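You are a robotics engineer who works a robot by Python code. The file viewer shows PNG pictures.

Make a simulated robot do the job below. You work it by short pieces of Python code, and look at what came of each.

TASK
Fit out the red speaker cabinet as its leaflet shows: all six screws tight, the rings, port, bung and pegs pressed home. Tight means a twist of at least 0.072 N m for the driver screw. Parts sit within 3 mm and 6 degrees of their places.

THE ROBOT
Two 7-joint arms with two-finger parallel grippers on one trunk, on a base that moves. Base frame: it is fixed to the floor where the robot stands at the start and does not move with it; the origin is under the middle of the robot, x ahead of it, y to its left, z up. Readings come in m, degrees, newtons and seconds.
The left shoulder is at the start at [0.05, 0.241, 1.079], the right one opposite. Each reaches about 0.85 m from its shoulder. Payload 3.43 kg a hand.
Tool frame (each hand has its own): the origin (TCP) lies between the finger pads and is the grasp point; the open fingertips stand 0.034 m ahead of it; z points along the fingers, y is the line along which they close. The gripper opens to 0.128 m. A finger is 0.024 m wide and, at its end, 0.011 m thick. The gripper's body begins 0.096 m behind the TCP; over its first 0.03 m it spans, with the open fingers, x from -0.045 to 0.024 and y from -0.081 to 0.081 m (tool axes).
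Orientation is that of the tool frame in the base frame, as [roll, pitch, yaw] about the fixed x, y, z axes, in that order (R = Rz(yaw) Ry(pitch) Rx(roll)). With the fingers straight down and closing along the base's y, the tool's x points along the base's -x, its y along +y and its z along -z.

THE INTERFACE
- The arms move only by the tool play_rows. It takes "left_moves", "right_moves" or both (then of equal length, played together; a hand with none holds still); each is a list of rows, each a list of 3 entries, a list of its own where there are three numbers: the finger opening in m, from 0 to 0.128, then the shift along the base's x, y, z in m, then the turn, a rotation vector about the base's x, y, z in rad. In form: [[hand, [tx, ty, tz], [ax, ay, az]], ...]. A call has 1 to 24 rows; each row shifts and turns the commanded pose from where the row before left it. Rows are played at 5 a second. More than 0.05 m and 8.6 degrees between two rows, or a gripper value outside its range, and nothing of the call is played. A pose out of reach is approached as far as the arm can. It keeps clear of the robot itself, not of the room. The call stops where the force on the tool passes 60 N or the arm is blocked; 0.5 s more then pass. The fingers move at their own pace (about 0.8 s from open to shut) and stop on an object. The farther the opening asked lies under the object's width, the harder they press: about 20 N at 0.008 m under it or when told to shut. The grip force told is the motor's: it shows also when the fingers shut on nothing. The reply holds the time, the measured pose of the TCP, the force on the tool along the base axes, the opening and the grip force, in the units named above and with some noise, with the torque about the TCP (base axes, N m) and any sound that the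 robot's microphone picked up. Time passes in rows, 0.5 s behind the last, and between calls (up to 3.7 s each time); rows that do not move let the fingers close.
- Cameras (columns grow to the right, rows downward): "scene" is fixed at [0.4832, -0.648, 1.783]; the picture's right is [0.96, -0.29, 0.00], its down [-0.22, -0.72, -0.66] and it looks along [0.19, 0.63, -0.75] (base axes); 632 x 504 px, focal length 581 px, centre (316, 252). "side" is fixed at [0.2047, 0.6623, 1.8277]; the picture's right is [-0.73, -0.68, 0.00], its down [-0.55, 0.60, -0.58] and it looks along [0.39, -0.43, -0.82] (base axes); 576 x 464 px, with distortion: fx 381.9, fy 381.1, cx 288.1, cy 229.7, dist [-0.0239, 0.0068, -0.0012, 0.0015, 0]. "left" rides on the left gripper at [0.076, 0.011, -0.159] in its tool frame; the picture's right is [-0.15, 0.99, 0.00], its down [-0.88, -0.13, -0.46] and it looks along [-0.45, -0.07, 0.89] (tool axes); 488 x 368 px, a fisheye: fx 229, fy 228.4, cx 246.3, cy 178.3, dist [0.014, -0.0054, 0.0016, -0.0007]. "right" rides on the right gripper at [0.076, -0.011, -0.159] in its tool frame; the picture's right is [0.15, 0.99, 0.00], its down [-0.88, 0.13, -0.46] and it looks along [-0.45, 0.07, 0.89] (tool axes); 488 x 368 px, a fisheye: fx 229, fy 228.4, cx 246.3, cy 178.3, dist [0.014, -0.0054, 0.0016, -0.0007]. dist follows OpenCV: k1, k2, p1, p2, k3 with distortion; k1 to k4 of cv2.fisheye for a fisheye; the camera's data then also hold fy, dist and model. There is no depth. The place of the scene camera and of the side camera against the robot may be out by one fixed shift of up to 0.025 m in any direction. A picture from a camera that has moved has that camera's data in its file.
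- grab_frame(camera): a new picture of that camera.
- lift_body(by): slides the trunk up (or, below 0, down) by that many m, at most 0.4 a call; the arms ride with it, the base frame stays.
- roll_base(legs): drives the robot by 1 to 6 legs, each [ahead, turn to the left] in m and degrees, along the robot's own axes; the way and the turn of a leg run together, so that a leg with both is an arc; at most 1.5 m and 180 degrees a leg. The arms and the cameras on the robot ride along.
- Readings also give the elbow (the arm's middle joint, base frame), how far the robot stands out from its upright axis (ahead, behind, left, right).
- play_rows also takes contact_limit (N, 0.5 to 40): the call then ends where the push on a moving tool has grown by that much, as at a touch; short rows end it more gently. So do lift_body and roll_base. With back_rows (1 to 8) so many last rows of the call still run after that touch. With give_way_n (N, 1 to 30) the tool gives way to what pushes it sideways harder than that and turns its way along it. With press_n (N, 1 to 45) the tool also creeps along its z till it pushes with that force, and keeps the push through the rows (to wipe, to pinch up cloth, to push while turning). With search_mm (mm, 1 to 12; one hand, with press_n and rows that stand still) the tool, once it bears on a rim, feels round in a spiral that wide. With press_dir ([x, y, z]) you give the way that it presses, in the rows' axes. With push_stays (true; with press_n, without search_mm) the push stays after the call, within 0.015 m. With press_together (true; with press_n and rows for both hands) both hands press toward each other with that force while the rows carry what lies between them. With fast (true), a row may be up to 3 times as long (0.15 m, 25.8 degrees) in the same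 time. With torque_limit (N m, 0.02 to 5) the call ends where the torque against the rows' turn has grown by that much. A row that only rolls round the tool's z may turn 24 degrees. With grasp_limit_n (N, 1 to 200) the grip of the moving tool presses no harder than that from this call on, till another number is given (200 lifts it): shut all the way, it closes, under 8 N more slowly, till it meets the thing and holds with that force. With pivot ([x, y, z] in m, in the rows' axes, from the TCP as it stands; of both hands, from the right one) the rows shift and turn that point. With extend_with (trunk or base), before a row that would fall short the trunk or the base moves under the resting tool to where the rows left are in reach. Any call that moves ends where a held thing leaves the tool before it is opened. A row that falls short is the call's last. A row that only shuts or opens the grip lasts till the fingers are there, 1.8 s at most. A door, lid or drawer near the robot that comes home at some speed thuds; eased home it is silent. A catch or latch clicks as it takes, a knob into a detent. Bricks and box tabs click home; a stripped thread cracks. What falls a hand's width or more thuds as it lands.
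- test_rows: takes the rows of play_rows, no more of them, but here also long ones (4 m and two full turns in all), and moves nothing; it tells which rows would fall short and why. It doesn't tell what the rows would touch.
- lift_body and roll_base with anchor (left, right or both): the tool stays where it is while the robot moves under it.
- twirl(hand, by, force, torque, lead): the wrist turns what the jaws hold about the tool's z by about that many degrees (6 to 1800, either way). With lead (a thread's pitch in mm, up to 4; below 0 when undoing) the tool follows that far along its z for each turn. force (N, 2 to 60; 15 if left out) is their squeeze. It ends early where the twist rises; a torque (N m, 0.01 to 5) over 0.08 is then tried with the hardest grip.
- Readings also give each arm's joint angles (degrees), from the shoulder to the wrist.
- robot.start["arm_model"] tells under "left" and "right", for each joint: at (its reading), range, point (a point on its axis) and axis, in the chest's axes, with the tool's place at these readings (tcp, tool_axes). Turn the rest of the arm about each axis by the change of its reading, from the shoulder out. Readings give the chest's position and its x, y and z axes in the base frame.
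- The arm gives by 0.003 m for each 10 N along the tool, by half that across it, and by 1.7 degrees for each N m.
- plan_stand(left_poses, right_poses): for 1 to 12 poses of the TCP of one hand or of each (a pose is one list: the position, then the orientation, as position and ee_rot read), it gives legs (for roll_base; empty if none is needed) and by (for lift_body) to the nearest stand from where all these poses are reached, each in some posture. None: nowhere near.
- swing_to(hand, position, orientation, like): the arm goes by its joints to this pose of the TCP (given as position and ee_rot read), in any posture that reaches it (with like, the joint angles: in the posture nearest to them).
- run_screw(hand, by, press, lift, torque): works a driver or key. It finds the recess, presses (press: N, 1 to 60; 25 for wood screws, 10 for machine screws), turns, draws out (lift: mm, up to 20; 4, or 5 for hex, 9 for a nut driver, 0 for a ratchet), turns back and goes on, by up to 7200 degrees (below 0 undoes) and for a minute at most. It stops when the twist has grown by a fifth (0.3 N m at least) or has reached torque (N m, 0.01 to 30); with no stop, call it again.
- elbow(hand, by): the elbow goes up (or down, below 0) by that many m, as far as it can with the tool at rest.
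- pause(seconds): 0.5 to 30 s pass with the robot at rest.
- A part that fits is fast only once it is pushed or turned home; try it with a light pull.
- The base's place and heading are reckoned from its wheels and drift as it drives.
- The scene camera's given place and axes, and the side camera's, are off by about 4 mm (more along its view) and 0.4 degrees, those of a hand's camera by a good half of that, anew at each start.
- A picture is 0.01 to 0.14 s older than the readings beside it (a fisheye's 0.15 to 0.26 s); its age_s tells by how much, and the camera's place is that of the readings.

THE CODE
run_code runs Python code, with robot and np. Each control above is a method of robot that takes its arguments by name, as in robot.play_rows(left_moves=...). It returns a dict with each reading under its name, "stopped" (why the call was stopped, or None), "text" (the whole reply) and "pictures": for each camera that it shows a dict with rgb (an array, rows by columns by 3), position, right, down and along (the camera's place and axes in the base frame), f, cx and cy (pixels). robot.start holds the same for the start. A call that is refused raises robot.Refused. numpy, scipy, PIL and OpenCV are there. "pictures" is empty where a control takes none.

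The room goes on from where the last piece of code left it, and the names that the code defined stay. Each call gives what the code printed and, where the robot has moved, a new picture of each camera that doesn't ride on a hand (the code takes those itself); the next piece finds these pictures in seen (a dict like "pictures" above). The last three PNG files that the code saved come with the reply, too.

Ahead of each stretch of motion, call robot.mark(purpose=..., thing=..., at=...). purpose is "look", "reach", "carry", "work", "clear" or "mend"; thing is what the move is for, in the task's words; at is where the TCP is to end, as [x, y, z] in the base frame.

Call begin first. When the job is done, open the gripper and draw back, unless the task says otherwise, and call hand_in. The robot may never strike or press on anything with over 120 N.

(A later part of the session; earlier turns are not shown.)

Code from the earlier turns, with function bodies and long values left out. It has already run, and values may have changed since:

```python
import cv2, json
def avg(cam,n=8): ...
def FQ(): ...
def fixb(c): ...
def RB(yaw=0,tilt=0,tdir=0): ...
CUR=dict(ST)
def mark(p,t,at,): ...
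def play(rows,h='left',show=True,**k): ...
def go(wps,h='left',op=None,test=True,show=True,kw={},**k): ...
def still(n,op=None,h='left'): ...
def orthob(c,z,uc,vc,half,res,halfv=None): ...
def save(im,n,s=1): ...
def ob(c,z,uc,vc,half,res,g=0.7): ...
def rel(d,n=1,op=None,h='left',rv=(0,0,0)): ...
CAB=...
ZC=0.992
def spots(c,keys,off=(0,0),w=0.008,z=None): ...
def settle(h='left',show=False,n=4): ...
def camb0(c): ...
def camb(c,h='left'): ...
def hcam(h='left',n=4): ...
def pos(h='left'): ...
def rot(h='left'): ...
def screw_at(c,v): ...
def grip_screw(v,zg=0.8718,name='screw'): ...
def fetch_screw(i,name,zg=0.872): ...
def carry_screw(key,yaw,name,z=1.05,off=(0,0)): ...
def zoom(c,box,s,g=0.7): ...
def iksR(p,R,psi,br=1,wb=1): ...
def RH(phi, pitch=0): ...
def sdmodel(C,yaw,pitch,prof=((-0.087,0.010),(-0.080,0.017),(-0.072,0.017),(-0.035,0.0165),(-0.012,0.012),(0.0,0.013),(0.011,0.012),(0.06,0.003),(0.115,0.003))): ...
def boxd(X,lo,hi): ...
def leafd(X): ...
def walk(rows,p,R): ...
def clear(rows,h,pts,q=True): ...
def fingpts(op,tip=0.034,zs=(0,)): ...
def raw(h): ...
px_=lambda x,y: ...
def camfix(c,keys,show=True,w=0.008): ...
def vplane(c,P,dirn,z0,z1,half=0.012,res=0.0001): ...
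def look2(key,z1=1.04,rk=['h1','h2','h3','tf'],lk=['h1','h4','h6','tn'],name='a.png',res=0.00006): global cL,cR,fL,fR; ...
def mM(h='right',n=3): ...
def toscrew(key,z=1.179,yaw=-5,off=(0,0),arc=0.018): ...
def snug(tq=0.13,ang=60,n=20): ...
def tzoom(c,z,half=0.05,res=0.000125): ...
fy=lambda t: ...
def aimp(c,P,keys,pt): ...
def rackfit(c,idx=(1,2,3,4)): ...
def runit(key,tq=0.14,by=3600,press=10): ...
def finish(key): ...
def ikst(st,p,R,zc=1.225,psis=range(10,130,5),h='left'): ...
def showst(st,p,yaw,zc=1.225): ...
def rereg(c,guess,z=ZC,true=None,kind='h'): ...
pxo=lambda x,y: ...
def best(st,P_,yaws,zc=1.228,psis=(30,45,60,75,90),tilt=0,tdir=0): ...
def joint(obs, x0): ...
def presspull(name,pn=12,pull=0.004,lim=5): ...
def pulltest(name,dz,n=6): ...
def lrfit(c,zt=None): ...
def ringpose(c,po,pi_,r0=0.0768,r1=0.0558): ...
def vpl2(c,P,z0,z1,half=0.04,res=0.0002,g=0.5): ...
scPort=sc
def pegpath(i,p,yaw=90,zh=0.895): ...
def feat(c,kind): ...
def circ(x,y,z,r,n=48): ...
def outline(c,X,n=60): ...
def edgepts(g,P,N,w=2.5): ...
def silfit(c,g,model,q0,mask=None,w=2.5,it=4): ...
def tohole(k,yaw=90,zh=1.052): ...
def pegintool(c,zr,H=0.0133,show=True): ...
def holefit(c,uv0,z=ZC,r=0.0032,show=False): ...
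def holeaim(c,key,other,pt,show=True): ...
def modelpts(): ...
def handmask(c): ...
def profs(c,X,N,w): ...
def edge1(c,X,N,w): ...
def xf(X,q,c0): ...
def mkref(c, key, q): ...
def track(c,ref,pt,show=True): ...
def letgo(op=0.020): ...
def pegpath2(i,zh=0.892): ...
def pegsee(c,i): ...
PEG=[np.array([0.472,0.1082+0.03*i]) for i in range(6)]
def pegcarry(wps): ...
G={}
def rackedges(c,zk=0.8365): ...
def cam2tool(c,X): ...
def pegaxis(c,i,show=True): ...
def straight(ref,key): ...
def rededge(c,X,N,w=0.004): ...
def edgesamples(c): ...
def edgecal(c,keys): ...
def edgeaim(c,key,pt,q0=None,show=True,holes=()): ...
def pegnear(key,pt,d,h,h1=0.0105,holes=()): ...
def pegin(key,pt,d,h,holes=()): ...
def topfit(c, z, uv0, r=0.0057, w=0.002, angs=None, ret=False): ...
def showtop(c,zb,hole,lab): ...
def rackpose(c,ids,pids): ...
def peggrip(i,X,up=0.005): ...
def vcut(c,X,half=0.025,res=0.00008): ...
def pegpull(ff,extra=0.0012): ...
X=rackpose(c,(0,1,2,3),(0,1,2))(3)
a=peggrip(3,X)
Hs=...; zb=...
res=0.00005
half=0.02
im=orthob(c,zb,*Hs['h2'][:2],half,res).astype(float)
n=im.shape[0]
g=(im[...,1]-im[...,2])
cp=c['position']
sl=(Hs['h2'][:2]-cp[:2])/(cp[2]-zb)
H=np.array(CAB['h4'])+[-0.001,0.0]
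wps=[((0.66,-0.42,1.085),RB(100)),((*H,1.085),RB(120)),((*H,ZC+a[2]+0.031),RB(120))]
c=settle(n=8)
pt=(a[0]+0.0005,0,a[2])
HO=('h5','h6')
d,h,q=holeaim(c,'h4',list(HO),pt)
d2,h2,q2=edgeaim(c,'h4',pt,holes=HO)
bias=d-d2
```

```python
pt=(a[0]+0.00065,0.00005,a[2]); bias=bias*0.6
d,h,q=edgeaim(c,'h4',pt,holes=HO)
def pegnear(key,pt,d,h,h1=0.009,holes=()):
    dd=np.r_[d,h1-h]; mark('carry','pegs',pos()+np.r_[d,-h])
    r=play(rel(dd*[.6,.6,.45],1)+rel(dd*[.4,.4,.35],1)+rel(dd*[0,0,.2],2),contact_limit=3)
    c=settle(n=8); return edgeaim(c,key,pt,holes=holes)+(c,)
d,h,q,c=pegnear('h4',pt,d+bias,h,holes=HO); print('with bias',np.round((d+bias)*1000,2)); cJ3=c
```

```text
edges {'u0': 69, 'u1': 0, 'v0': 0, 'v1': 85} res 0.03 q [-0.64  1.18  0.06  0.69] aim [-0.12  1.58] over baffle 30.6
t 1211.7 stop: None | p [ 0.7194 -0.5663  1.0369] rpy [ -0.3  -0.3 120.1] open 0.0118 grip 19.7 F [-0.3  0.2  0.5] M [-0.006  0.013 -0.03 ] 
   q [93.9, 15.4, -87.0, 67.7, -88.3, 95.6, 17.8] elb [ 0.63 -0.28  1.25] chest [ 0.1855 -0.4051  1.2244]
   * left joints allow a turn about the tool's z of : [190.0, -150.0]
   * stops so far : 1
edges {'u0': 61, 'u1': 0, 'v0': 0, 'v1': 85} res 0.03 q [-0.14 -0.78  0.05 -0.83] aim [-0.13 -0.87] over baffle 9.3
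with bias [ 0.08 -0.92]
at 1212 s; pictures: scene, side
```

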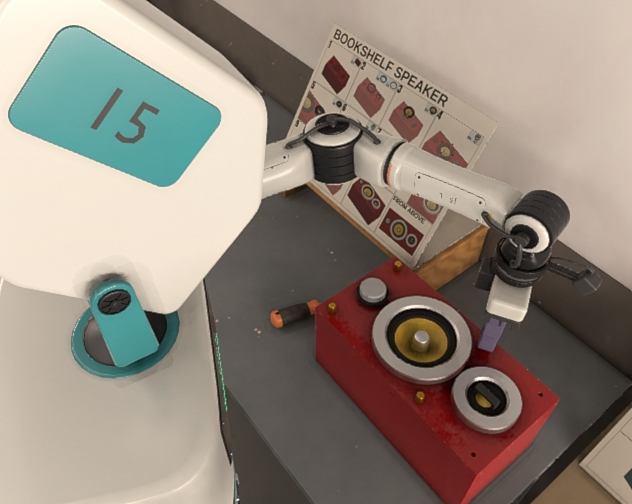

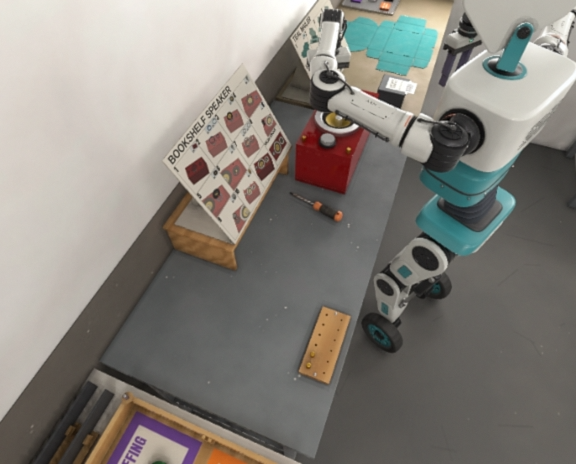

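```python
def pegfeed(key,pt,dd,h,holes=(),hend=0.003):
    mark('carry','pegs',pos()+np.r_[dd,-h]); n=max(3,int(np.ceil((h-hend)/0.0009)))
    r=play(rel(np.r_[dd,-0.0004],1)+rel((0,0,-(h-hend-0.0004)),n)+still(3),contact_limit=2.5)
    if not r['stopped']: print('meanF bench',np.round(FQ().inv().apply(CUR['left_mean force']),2))
    c=hcam('left',8); return edgeaim(c,key,pt,holes=holes)+(c,)
d,h,q,c=pegfeed('h4',pt,d+bias,h,HO); print('with bias',np.round((d+bias)*1000,2)); cJ4=c
save(np.hstack([tzoom(cc,pt[2],0.018,0.00005) for cc in (cJ3,c)]),'a.png')
```

```text
t 1214.7 stop: stopped in row 10 (left hand): the force on the tool changed by as much as was asked; the commanded pose now lies on the row's line, as far along as the tool got | p [ 0.7199 -0.5656  1.0333] rpy [ -0.3  -0.3 120.1] open 0.0118 grip 20.0 F [ 0.1 -0.1 -0.6] M [0.   0.   0.01] 
   q [93.4, 15.3, -87.2, 67.7, -88.6, 95.0, 17.7] elb [ 0.64 -0.28  1.25] chest [ 0.1855 -0.4051  1.2244]
   * left_mean force : [-0.25, 0.52, 2.41]
   * right_mean force : [-0.06, 0.18, -0.59]
   * left joints allow a turn about the tool's z of : [190.0, -150.0]
   * stops so far : 1
   * stopped in row 10 (left hand) : the force on the tool changed by as much as was asked; the commanded pose now lies on the row's line, as far along as the tool got
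edges {'u0': 60, 'u1': 0, 'v0': 0, 'v1': 85} res 0.04 q [0.02 0.64 0.08 1.41] aim [-0.27 -0.01] over baffle 3.5
with bias [-0.06 -0.07]
at 1215 s; pictures: scene, side, a.png
```

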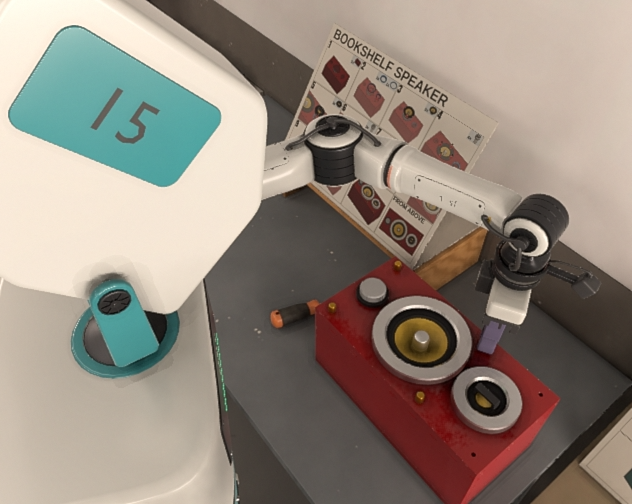

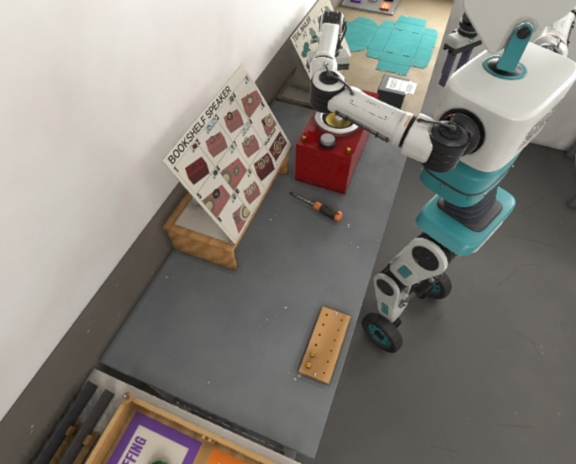

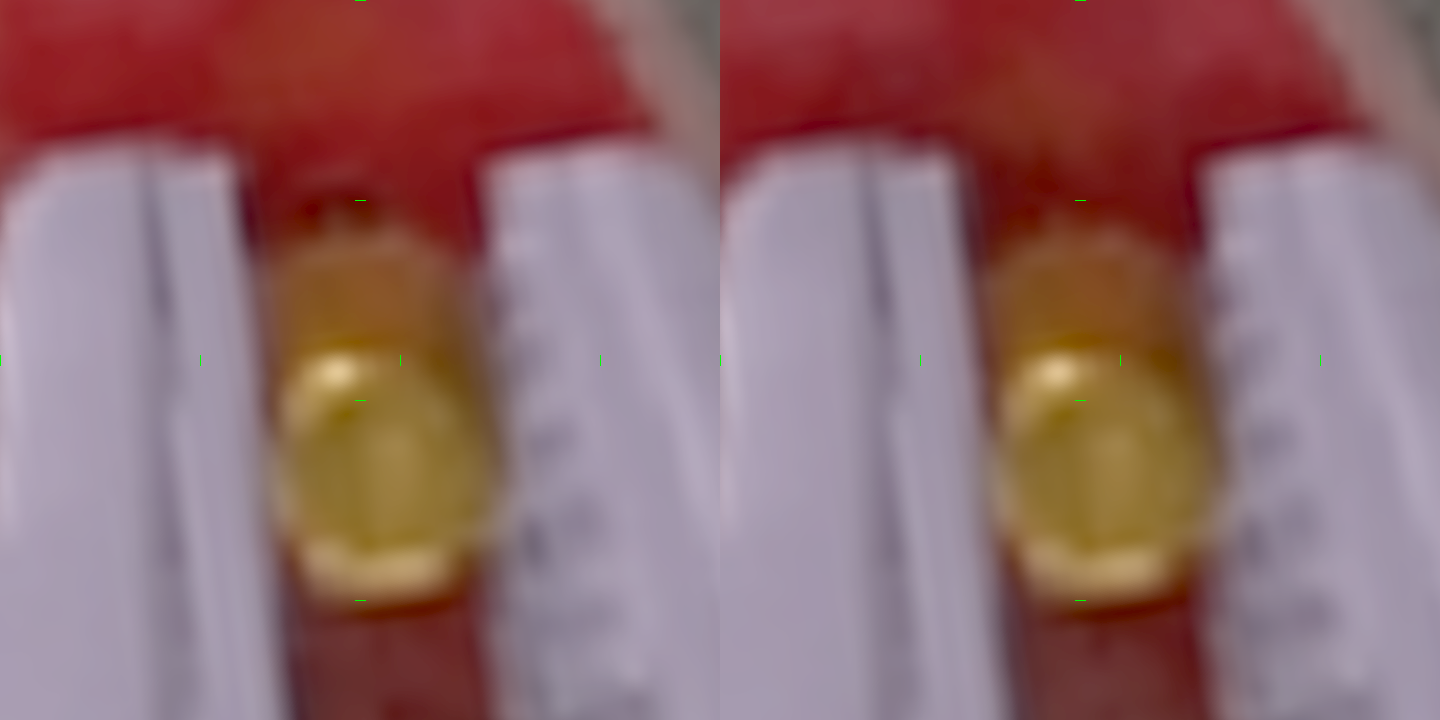

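```python
def pegpress(key,pt,ff,holes=(),pn=13):
    mark('work','pegs',pos()+[0,0,-0.007])
    r=play(rel((ff[0],ff[1],0),6)+still(2),press_n=pn)
    print('meanF bench',np.round(FQ().inv().apply(CUR['left_mean force']),2))
    c=hcam('left',8); return r,c,edgeaim(c,key,pt,holes=holes)
ff=(-0.0003,0.0008)
r,c,(d,h,q)=pegpress('h4',pt,ff,HO); cJ5=c
save(np.hstack([tzoom(cc,pt[2],0.018,0.00005) for cc in (cJ4,c)]),'a.png')
if 'snap' in str(r.get('heard','')):
    pegpull((ff[0]*1.1,ff[1]*1.1)); c=hcam('left',8); edgeaim(c,'h4',pt,holes=HO)
```

```text
t 1216.4 stop: None | p [ 0.7192 -0.5661  1.0256] rpy [ -0.4   0.1 120.2] open 0.0118 grip 20.0 F [ 0.4 -1.1 10.3] M [-0.053 -0.055  0.02 ] 
   q [92.6, 15.6, -87.5, 68.4, -89.2, 94.0, 18.1] elb [ 0.63 -0.28  1.24] chest [ 0.1849 -0.4039  1.225 ]
   * left_mean force : [1.14, 0.14, 9.05]
   * right_mean force : [0.15, 0.28, -0.38]
   * left joints allow a turn about the tool's z of : [190.0, -150.0]
   * heard : snap
   * stops so far : 1
meanF bench [ 1.12 -0.27  9.05]
edges {'u0': 60, 'u1': 0, 'v0': 0, 'v1': 70} res 0.03 q [-0.39  0.    0.1   0.41] aim [-0.23 -0.01] over baffle -3.2
t 1218.0 stop: None | p [ 0.7192 -0.566   1.0246] rpy [ -0.2  -0.3 120.3] open 0.0118 grip 20.0 F [-0.4 -0.1 -0.1] M [-0.03   0.033  0.02 ] 
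   q [92.7, 15.3, -87.5, 67.8, -89.0, 94.4, 17.8] elb [ 0.63 -0.28  1.24] chest [ 0.1851 -0.4042  1.2243]
   * left_mean force : [-0.15, -0.63, 0.33]
   * right_mean force : [-0.19, 0.02, 0.2]
   * left joints allow a turn about the tool's z of : [190.0, -150.0]
   * stops so far : 1
meanF bench [-0.36 -0.54  0.33]
edges {'u0': 60, 'u1': 0, 'v0': 0, 'v1': 80} res 0.04 q [-0.73  0.23  0.09 -0.09] aim [-0.29 -0.03] over baffle -3.7
at 1218 s; pictures: scene, side, a.png
```

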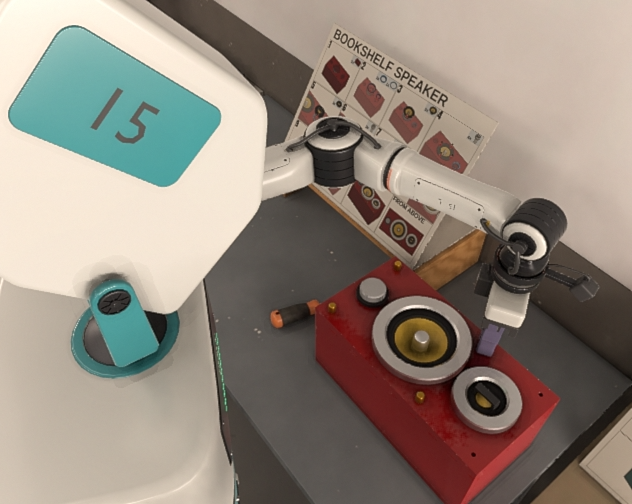

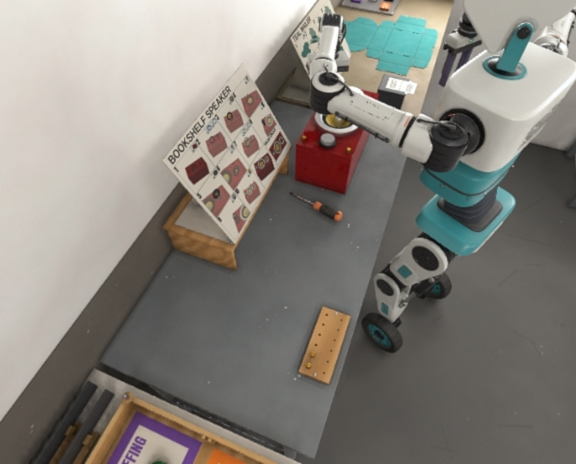

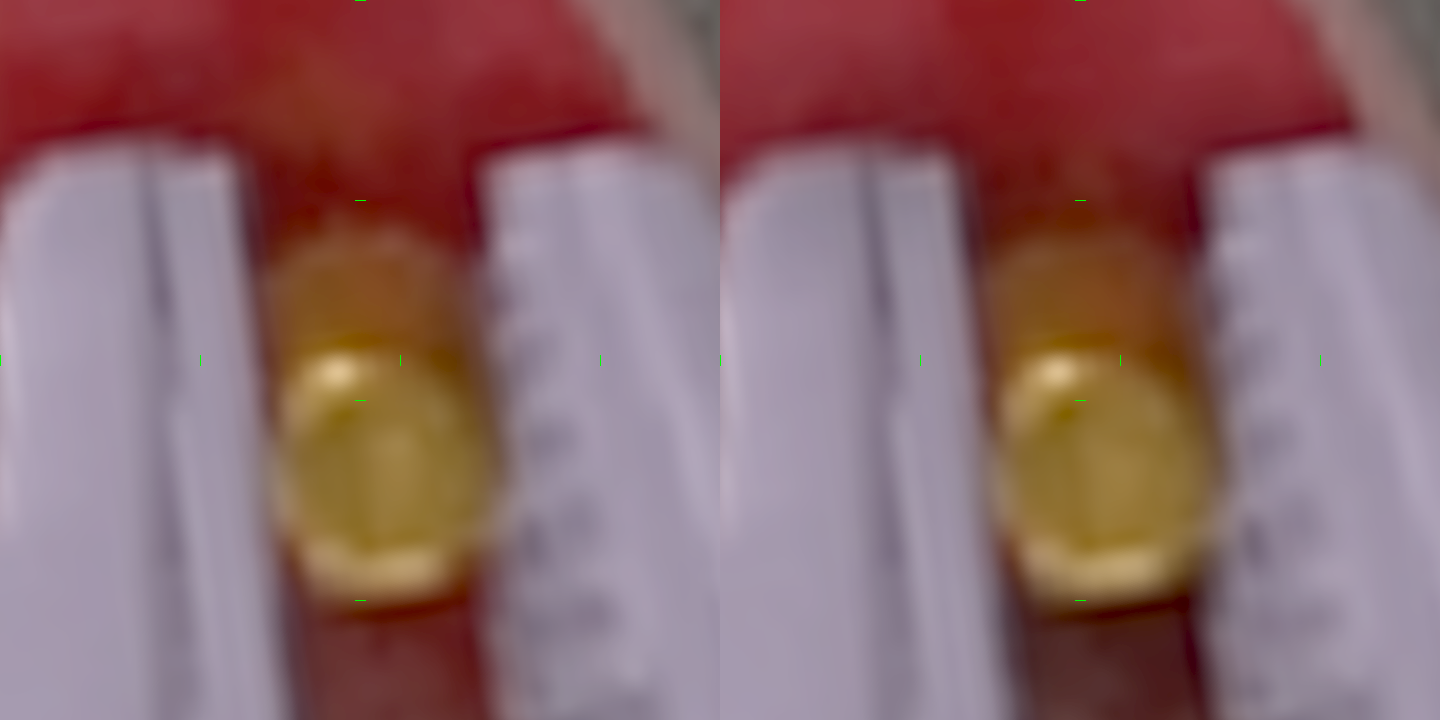

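```python
r=pulltest('pegs',0.0022,2); c=hcam('left',8); d,h,q=edgeaim(c,'h4',pt,holes=HO)
for k in ('h5','h6'):
    for yaw in (90,105,120): showst((0.186,-0.403,-25.0),np.r_[CAB[k],1.03],yaw)
```

```text
t 1219.2 stop: None | p [ 0.7196 -0.5661  1.0249] rpy [ -0.2  -0.7 120.2] open 0.0118 grip 20.3 F [-2.8  1.  -4.4] M [0.066 0.061 0.01 ] 
   q [92.7, 15.1, -87.5, 67.3, -88.8, 94.6, 17.6] elb [ 0.63 -0.28  1.24] chest [ 0.1852 -0.4041  1.2243]
   * left_mean force : [-2.55, 0.54, -4.49]
   * right_mean force : [-0.13, 0.2, -0.05]
   * left joints allow a turn about the tool's z of : [190.0, -150.0]
   * stops so far : 1
pull F [-2.55, 0.54, -4.49]
edges {'u0': 60, 'u1': 0, 'v0': 0, 'v1': 85} res 0.03 q [-0.55  0.31  0.13 -0.1 ] aim [-0.4  -0.04] over baffle -3.4
(0.186, -0.403, -25.0) [ 0.573 -0.673  1.03 ] 90 -> ([20, 25, 30, 35, 40, 45, 50, 55, 60, 65, 70, 75, 80, 85, 90, 95, 100, 105, 110, 115, 120], (75, 1, [102, -4, -99, 69, -75, 85, 6], 19))
(0.186, -0.403, -25.0) [ 0.573 -0.673  1.03 ] 105 -> ([20, 25, 30, 35, 40, 45, 50, 55, 60, 65, 70, 75, 80, 85, 90, 95, 100, 105, 110, 115, 120], (75, 1, [102, -4, -99, 69, -75, 85, 21], 19))
(0.186, -0.403, -25.0) [ 0.573 -0.673  1.03 ] 120 -> ([20, 25, 30, 35, 40, 45, 50, 55, 60, 65, 70, 75, 80, 85, 90, 95, 100, 105, 110, 115, 120], (75, 1, [102, -4, -99, 69, -75, 85, 36], 19))
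(0.186, -0.403, -25.0) [ 0.72  -0.673  1.03 ] 90 -> ([35, 40, 45, 50, 55, 60, 65, 70, 75, 80, 85, 90, 95, 100, 105, 110, 115, 120, 125], (65, 1, [98, -16, -112, 20, -65, 90, -31], 7))
(0.186, -0.403, -25.0) [ 0.72  -0.673  1.03 ] 105 -> ([35, 40, 45, 50, 55, 60, 65, 70, 75, 80, 85, 90, 95, 100, 105, 110, 115, 120, 125], (65, 1, [98, -16, -112, 20, -65, 90, -16], 7))
(0.186, -0.403, -25.0) [ 0.72  -0.673  1.03 ] 120 -> ([35, 40, 45, 50, 55, 60, 65, 70, 75, 80, 85, 90, 95, 100, 105, 110, 115, 120, 125], (65, 1, [98, -16, -112, 20, -65, 90, -1], 7))
at 1219 s; pictures: scene, side
```

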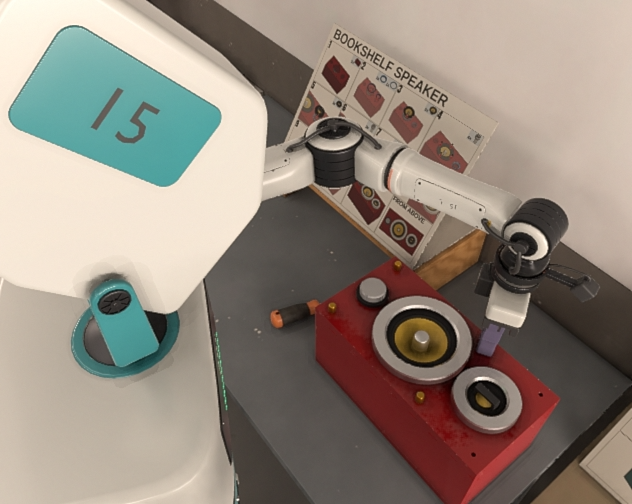

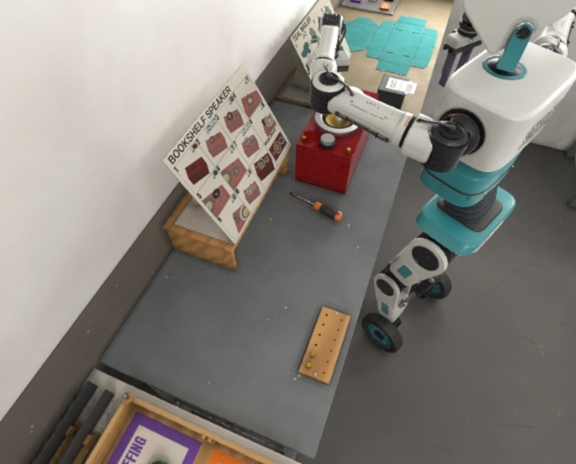

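```python
letgo(0.019)
p=pos()
wps=[((p[0],p[1],1.065),None),((0.66,-0.42,1.078),RB(100)),((0.605,-0.25,1.065),RB(90)),((0.53,PEG[4][1]-0.03,0.95),RB(90)),((*PEG[4],0.915),RB(90)),((*PEG[4],0.892),RB(90))]
mark('reach','pegs',wps[-1][0])
r=go(wps,op=0.024,opat=1.0)
c=settle(n=6); cK0=c
X=rackpose(c,(1,2,3,4),(1,2,3))(4); print(X)
save(zoom(c,(170,30,330,220),4.5),'b.png')
sc=fixb(avg('scene',16))
o=spots(scPort,['h1','h2','h3','h4'],w=0.012)
save(np.hstack([showtop(sc,ZC,o[k],k+' scene') for k in o]),'a.png')
```

```text
t 1225.2 stop: None | p [0.47   0.2287 0.8929] rpy [-0.1 -0.1 89.9] open 0.0237 grip 0.1 F [-0.5  0.2 -0.3] M [-0.019  0.007 -0.01 ] 
   q [96.8, 141.3, -105.9, 88.0, -95.1, 78.0, -116.9] elb [0.21 0.08 1.19] chest [ 0.1845 -0.4065  1.2256]
   * left joints allow a turn about the tool's z of : [50.0, -300.0]
   * stops so far : 1
[-0.01 -0.03 -0.05 -0.03 -0.01  0.03 -0.08 -0.05  0.   -0.13  0.1   0.11  0.04  0.1 ] [0.4296 0.1074 0.0006 0.8358]
[0.4715 0.2274 0.8358]
h1 scene top off [ 0.4  -0.64] r 5.79 45
h2 scene top off [ 0.16 -0.87] r 5.65 45
h3 scene top off [-0.04  0.02] r 5.51 45
h4 scene top off [ 0.15 -0.37] r 5.56 45
at 1226 s; pictures: scene, side, b.png, a.png
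```

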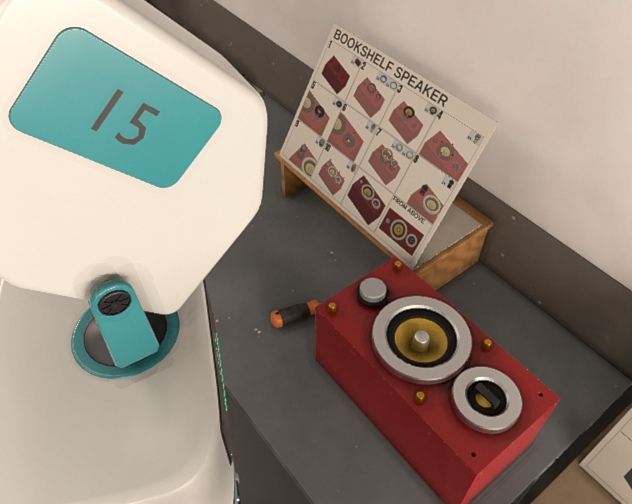

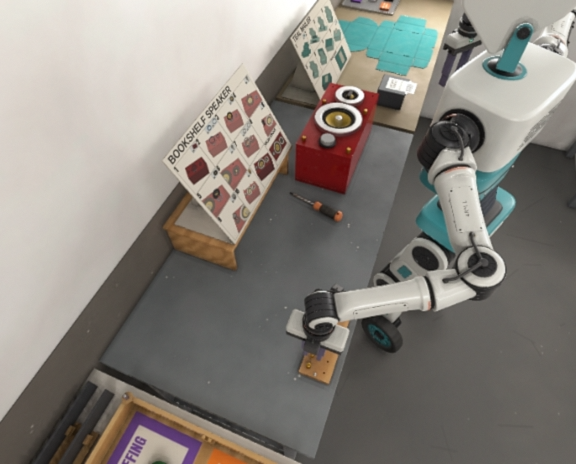

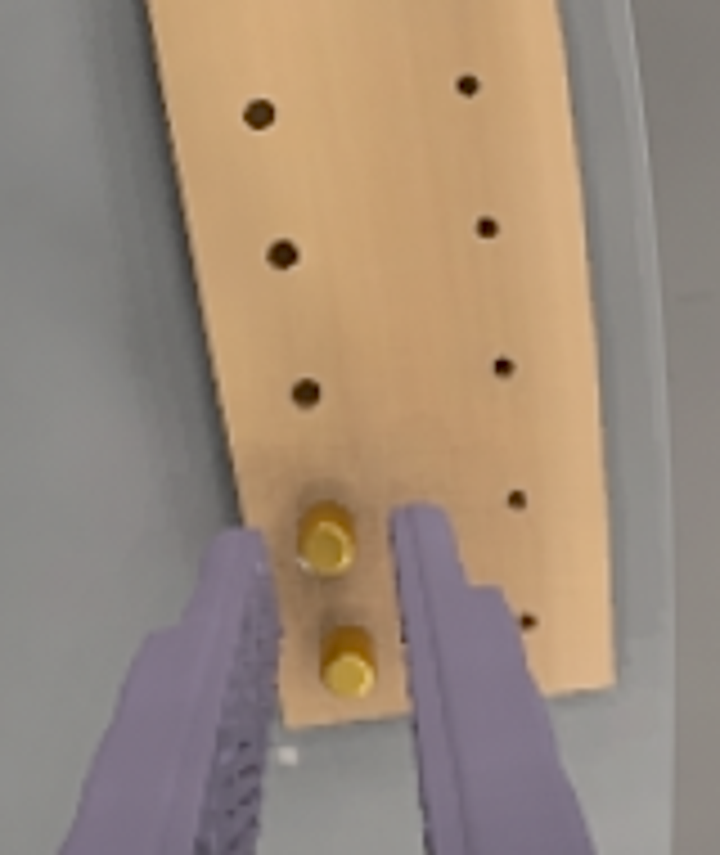

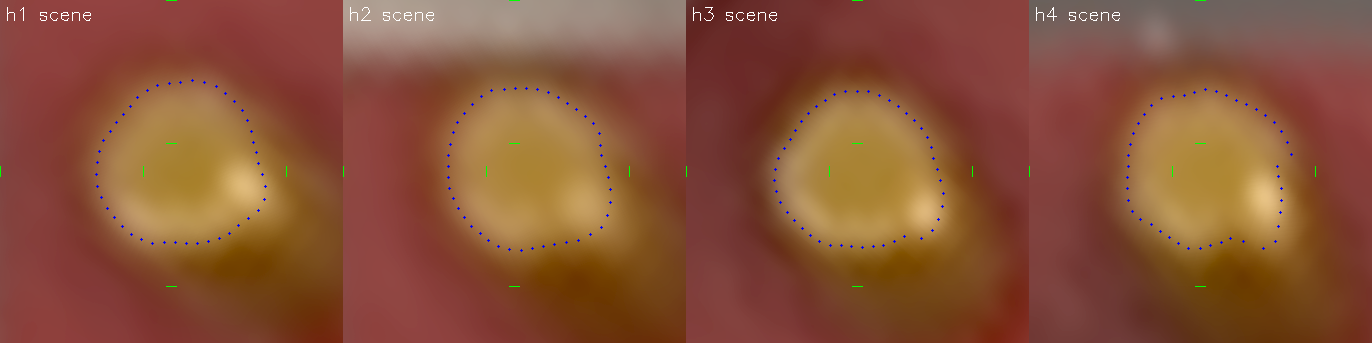

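```python
a=peggrip(4,X)
if a is not None and CUR['left_opening']>0.008:
    p=pos(); H=np.array(CAB['h5'])+[-0.001,0.0]
    wps=[((p[0],p[1],0.925),RB(90)),((0.53,p[1]-0.07,0.965),RB(90)),((0.60,-0.23,1.082),RB(90)),((0.59,-0.5,1.088),RB(90)),((*H,1.085),RB(90)),((*H,ZC+a[2]+0.031),RB(90))]
    r=pegcarry(wps)
    c=settle(n=8); cK1=c; pt=(a[0]+0.00065,0.00005,a[2])
    save(zoom(c,(0,0,488,368),2),'b.png'); save(np.hstack([tzoom(G['grip4'],a[2],0.02,0.00006),tzoom(c,a[2],0.02,0.00006)]),'a.png')
    HO=('h6',)
    d,h,q=holeaim(c,'h5',list(HO),pt); d2,h2,q2=edgeaim(c,'h5',pt,holes=HO); bias=d-d2; print('bias',bias*1000); pegintool(c,a[2]); pegintool(G['grip4'],a[2])
```

```text
[ 0.08 -0.02  0.03  0.03 -0.04  0.05 -0.05  0.03  0.06 -0.16 -0.03 -0.06 -0.01  0.02 -0.04  0.1 ] [ 0.4293  0.1073 -0.0002  0.8349]
peg in tool [ 0.5   0.43 36.85]
t 1228.2 stop: None | p [0.4713 0.2268 0.8715] rpy [-0.2 -0.1 89.9] open 0.0119 grip 20.0 F [-0.5  0.3  0. ] M [-0.006  0.013 -0.02 ] 
   q [98.3, 140.6, -109.5, 86.8, -95.9, 75.3, -116.8] elb [0.22 0.08 1.18] chest [ 0.1846 -0.4065  1.2256]
   * left_mean force : [0.05, 0.43, -0.15]
   * right_mean force : [0.05, 0.0, -0.25]
   * left joints allow a turn about the tool's z of : [50.0, -290.0]
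   * stops so far : 1
[-0.01  0.02 -0.01  0.09 -0.06 -0.03 -0.02 -0.05  0.09  0.02  0.01 -0.1   0.06  0.01 -0.06  0.05] [0.4297 0.1066 0.0005 0.8355]
peg in tool [ 0.29 -0.19 35.98]
t 1234.3 stop: None | p [ 0.5737 -0.6742  1.0589] rpy [ 0.1  0.3 90.1] open 0.0119 grip 20.1 F [-0.5 -0.8 -0.4] M [-0.022 -0.002  0.04 ] 
   q [97.1, -4.0, -86.2, 68.1, -84.6, 95.5, 7.6] elb [ 0.59 -0.38  1.26] chest [ 0.1837 -0.4055  1.225 ]
   * left joints allow a turn about the tool's z of : [180.0, -160.0]
   * stops so far : 1
hole [ 573.04 -674.02    3.13] 26
hole [ 720.37 -673.73    2.97] 36
q [-0.28 -1.48  0.11  0.5 ] aim [-0.62  0.97] over baffle 30.7
edges {'u0': 4, 'u1': 59, 'v0': 0, 'v1': 0} res 0.02 q [-0.25 -1.37  0.07  0.49] aim [-0.59  1.08] over baffle 30.7
bias [-0.0351 -0.1108]
peg in tool [ 0.32 -0.61  5.3 ] 0.22 60
peg in tool [ 0.13 -0.55  5.41] 0.14 60
at 1235 s; pictures: scene, side, b.png, a.png
```

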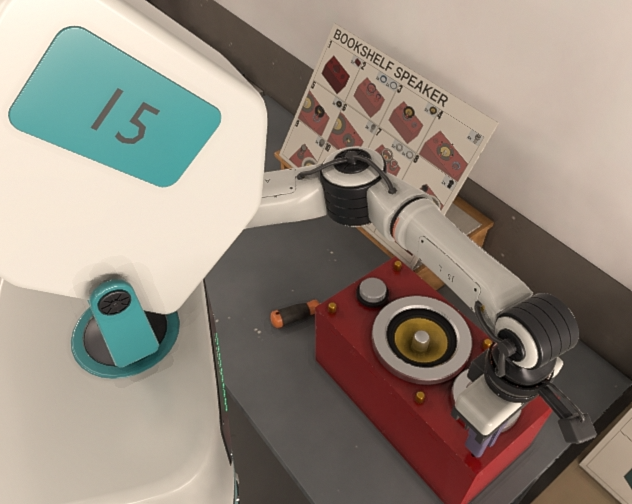

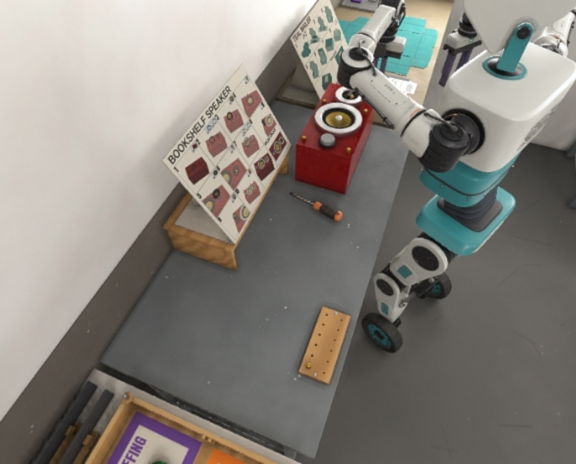

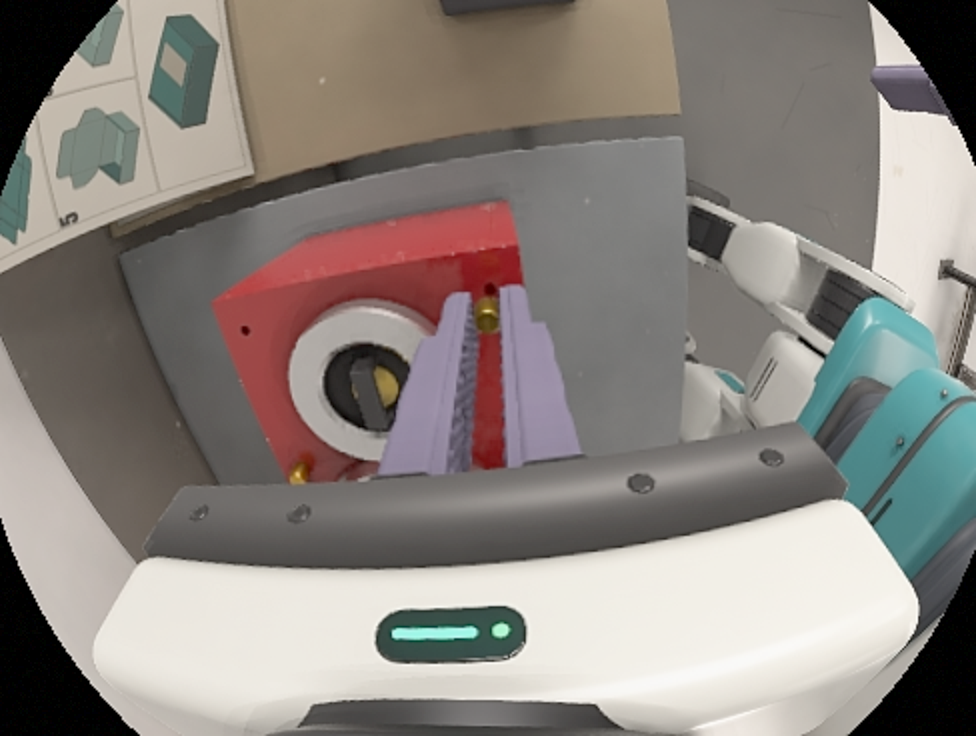

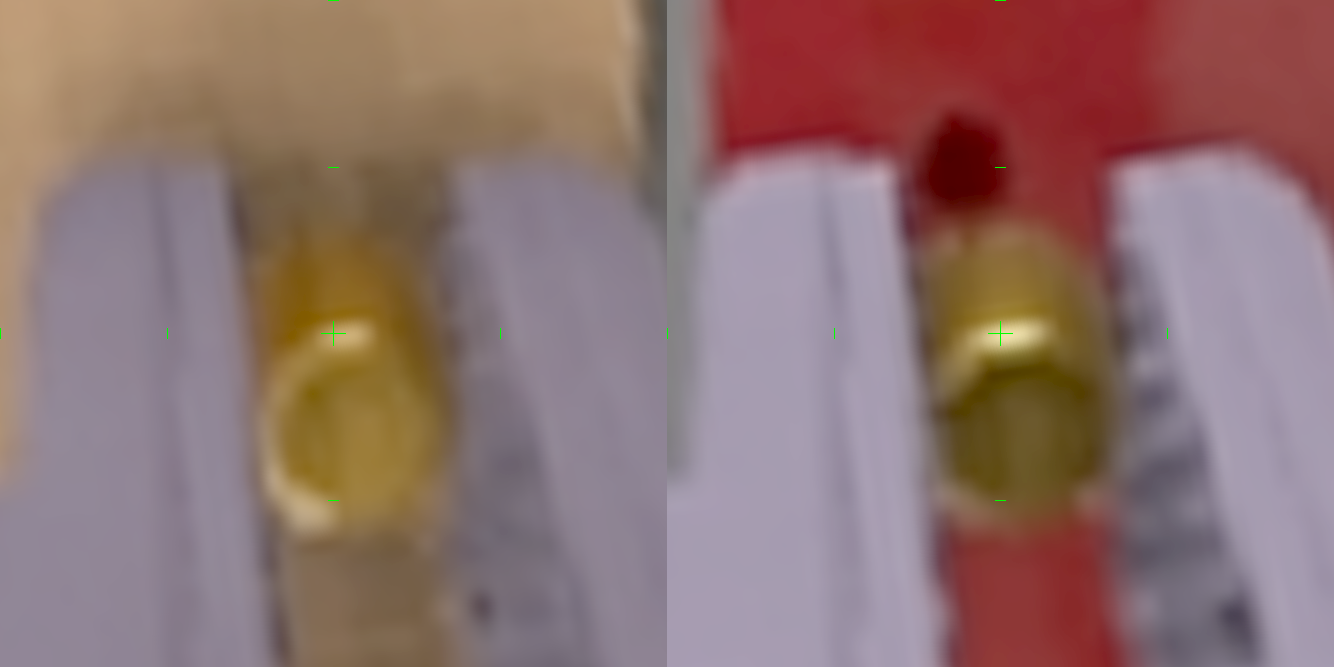

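```python
pt=(0.00115,0.00005,a[2])
d,h,q=holeaim(c,'h5',list(HO),pt,show=False); REF5=mkref(c,'h5',q); print(len(REF5['E']))
d,h,q,c=pegnear('h5',pt,d+[0,-0.0004],h,holes=HO); print('with bias',np.round((d+bias)*1000,2)); cK2=c
dt,ht,qt,uv=track(c,REF5,pt)
save(tzoom(c,pt[2],0.018,0.00005),'a.png')
```

```text
q [-0.28 -1.48  0.11  0.5 ] aim [-0.62  1.18] over baffle 30.7
79
t 1236.2 stop: None | p [ 0.5724 -0.6728  1.0371] rpy [ 0.1  0.1 89.9] open 0.0119 grip 20.3 F [1.  0.4 0.2] M [-0.022 -0.002  0.02 ] 
   q [95.0, -3.4, -87.7, 69.4, -86.0, 93.5, 8.1] elb [ 0.59 -0.37  1.25] chest [ 0.1835 -0.4057  1.225 ]
   * left joints allow a turn about the tool's z of : [180.0, -160.0]
   * stops so far : 1
edges {'u0': 2, 'u1': 51, 'v0': 0, 'v1': 0} res 0.02 q [-1.55 -0.82 -0.13  0.86] aim [-0.55  0.31] over baffle 8.5
with bias [-0.58  0.2 ]
track n 65 res 0.119 q [-1.77 -1.15 -0.15  1.28  0.03 -0.03] aim [-0.78 -0.02] over baffle 8.0
at 1237 s; pictures: scene, side, a.png
```

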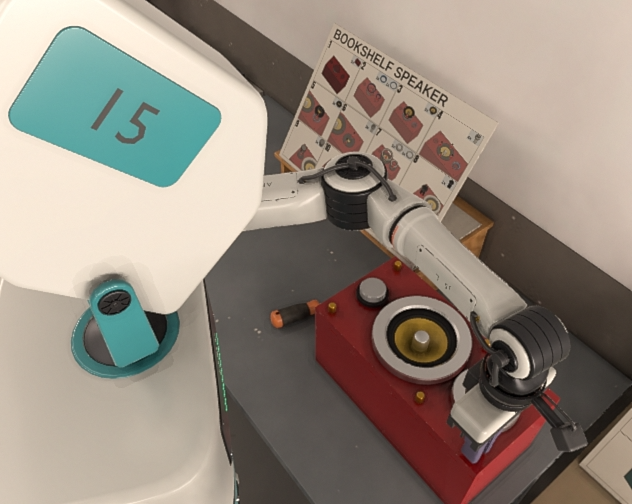

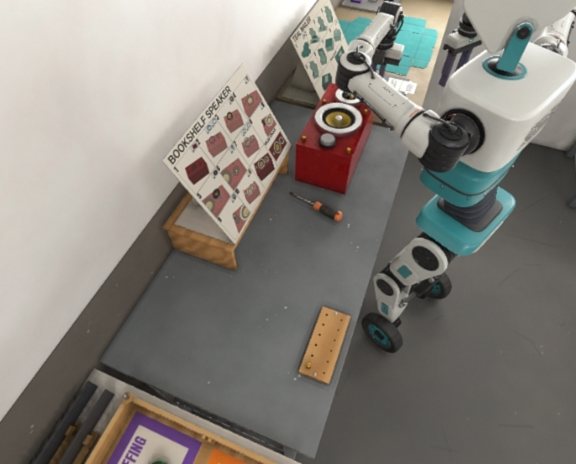

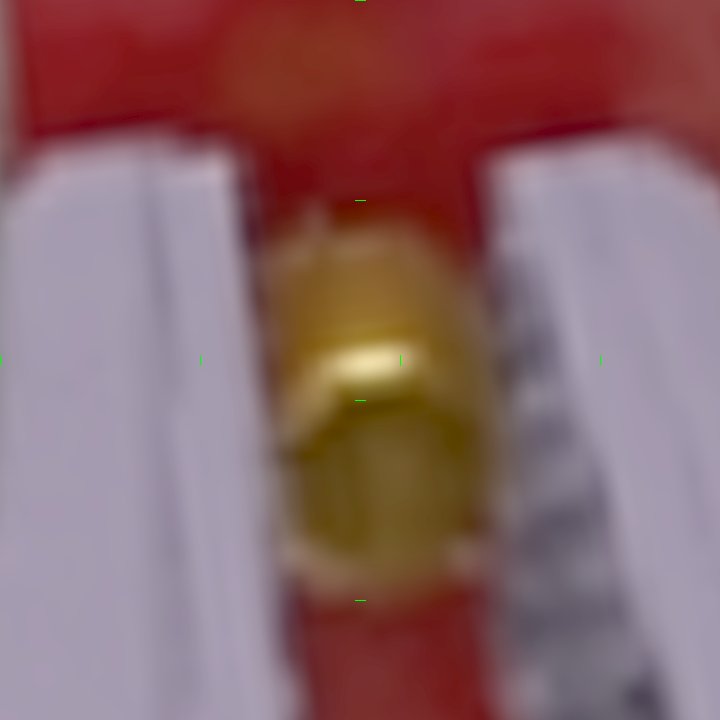

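```python
d,h,q,c=pegfeed('h5',pt,np.array([-0.0007,-0.0001]),0.0083,HO); print('with bias',np.round((d+bias)*1000,2)); cK3=c
dt,ht,qt,uv=track(c,REF5,pt)
save(np.hstack([tzoom(cc,pt[2],0.018,0.00005) for cc in (cK2,c)]),'a.png')
```

```text
t 1238.9 stop: None | p [ 0.572  -0.6723  1.033 ] rpy [ 0.1  0.  89.9] open 0.0119 grip 20.4 F [0.2 0.  0.9] M [-0.001 -0.032 -0.04 ] 
   q [94.7, -3.4, -87.9, 69.6, -86.2, 93.2, 8.2] elb [ 0.6  -0.37  1.25] chest [ 0.1834 -0.4056  1.225 ]
   * left_mean force : [0.53, 0.35, 0.89]
   * right_mean force : [-0.22, -0.13, 0.02]
   * left joints allow a turn about the tool's z of : [180.0, -160.0]
   * stops so far : 1
meanF bench [0.62 0.14 0.89]
edges {'u0': 0, 'u1': 50, 'v0': 0, 'v1': 0} res 0.01 q [-2.62 -0.75 -0.1   1.72] aim [-1.14 -0.03] over baffle 3.3
with bias [-1.18 -0.14]
track n 61 res 0.152 q [-1.59 -0.59 -0.07 -0.32  0.   -0.63] aim [-0.11  0.14] over baffle 5.4
at 1239 s; pictures: scene, side, a.png
```

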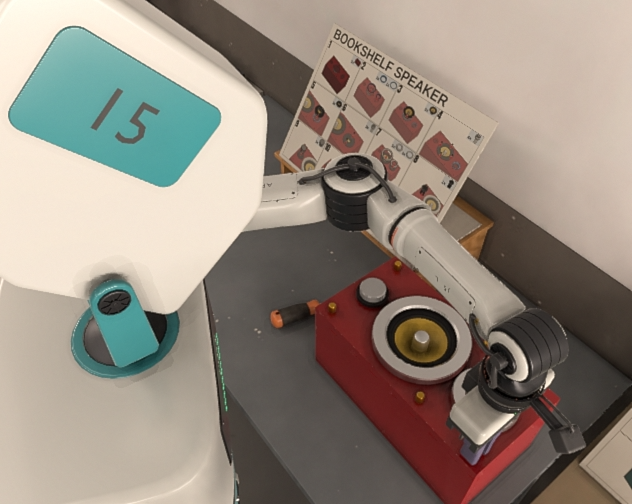

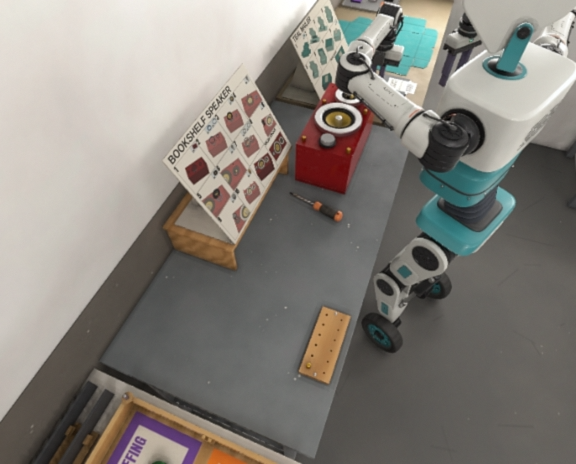

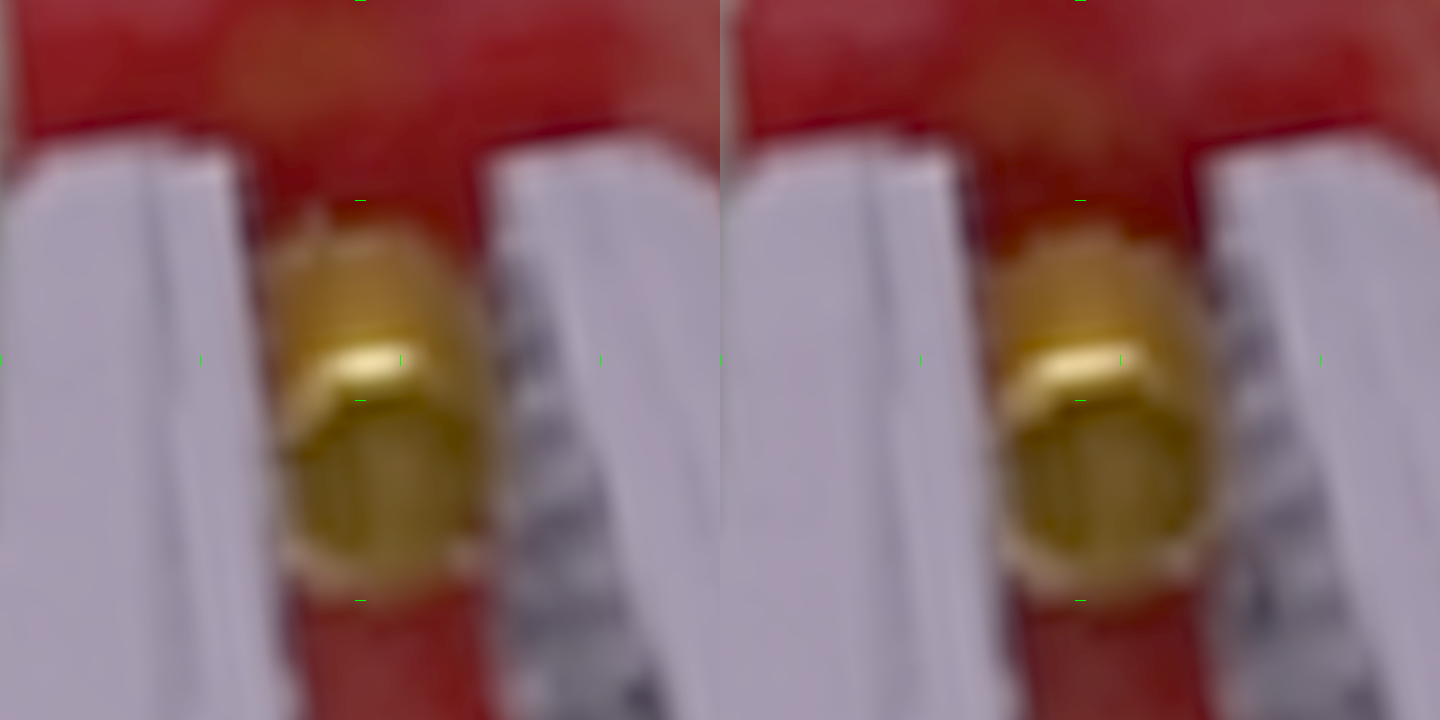

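```python
_hm=handmask
def handmask(c):
    im=c['rgb'].astype(int); m=((im[...,2]>im[...,1]+6)&(im[...,2]>im[...,0]-4)).astype(np.uint8); m[:,:170]=0; m[:,320:]=0; m[:141]=0
    m=cv2.dilate(m,np.ones((3,3),np.uint8)); yy,xx=np.mgrid[:368,:488]
    m[yy>238-(xx-90)*0.1]=1; m[np.hypot(xx-246,yy-178)>238]=1; m[:3]=1; m[140:175,230:258]=1
    return m
for cc in (cK2,cK3):
    d,h,q=edgeaim(cc,'h5',pt,holes=HO,show=True)
```

```text
edges {'u0': 3, 'u1': 51, 'v0': 0, 'v1': 0} res 0.02 q [-1.51 -0.8  -0.13  0.81] aim [-0.03 -0.07] over baffle 4.3
edges {'u0': 3, 'u1': 51, 'v0': 0, 'v1': 0} res 0.03 q [-1.62 -0.14 -0.17  0.53] aim [-0.15  0.59] over baffle 4.5
at 1239 s; pictures: none, as the robot has not moved
```

```python
ff=(0.00015,0.0008)
r,c,(d,h,q)=pegpress('h5',pt,ff,HO); cK4=c
dt,ht,qt,uv=track(c,REF5,pt)
save(np.hstack([tzoom(cc,pt[2],0.018,0.00005) for cc in (cK3,c)]),'a.png')
if 'snap' in str(r.get('heard','')):
    pegpull((0,0.0007),extra=0.0022); c=hcam('left',8); edgeaim(c,'h5',pt,holes=HO); track(c,REF5,pt)
```

```text
t 1240.9 stop: None | p [ 0.5728 -0.674   1.0243] rpy [-0.1  0.4 90. ] open 0.0119 grip 19.8 F [1.8 0.4 8.8] M [-0.004 -0.095 -0.02 ] 
   q [93.9, -3.1, -88.5, 70.3, -86.9, 92.2, 8.6] elb [ 0.6  -0.37  1.25] chest [ 0.1832 -0.4054  1.225 ]
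   * left_mean force : [2.06, 0.17, 8.22]
   * right_mean force : [-0.06, 0.24, -0.15]
   * left joints allow a turn about the tool's z of : [180.0, -160.0]
   * heard : snap
   * stops so far : 1
meanF bench [ 1.99 -0.56  8.22]
edges {'u0': 2, 'u1': 47, 'v0': 0, 'v1': 0} res 0.03 q [-0.6  -2.6  -0.04 -0.3 ] aim [-0.14  0.12] over baffle -3.4
track n 61 res 0.14 q [-0.96 -2.84 -0.14  0.26  0.03 -0.08] aim [-0.5  -0.12] over baffle -4.0
t 1242.5 stop: None | p [ 0.571  -0.6729  1.0251] rpy [ 0.2  0.1 89.9] open 0.0119 grip 19.9 F [ 0.5 -0.2 -2.8] M [-0.015  0.016 -0.02 ] 
   q [93.9, -3.2, -88.5, 69.9, -86.7, 92.5, 8.3] elb [ 0.6  -0.37  1.24] chest [ 0.1836 -0.4058  1.2249]
   * left_mean force : [-0.13, -0.08, -2.68]
   * right_mean force : [-0.05, 0.05, -0.44]
   * left joints allow a turn about the tool's z of : [180.0, -160.0]
   * stops so far : 1
meanF bench [-0.15 -0.03 -2.68]
edges {'u0': 2, 'u1': 47, 'v0': 0, 'v1': 0} res 0.02 q [-2.6  -1.34 -0.04  0.92] aim [-0.14  0.1 ] over baffle -3.8
track n 61 res 0.156 q [-2.93 -1.61 -0.06  1.51  0.02 -0.08] aim [-0.46 -0.18] over baffle -4.4
at 1243 s; pictures: scene, side, a.png
```

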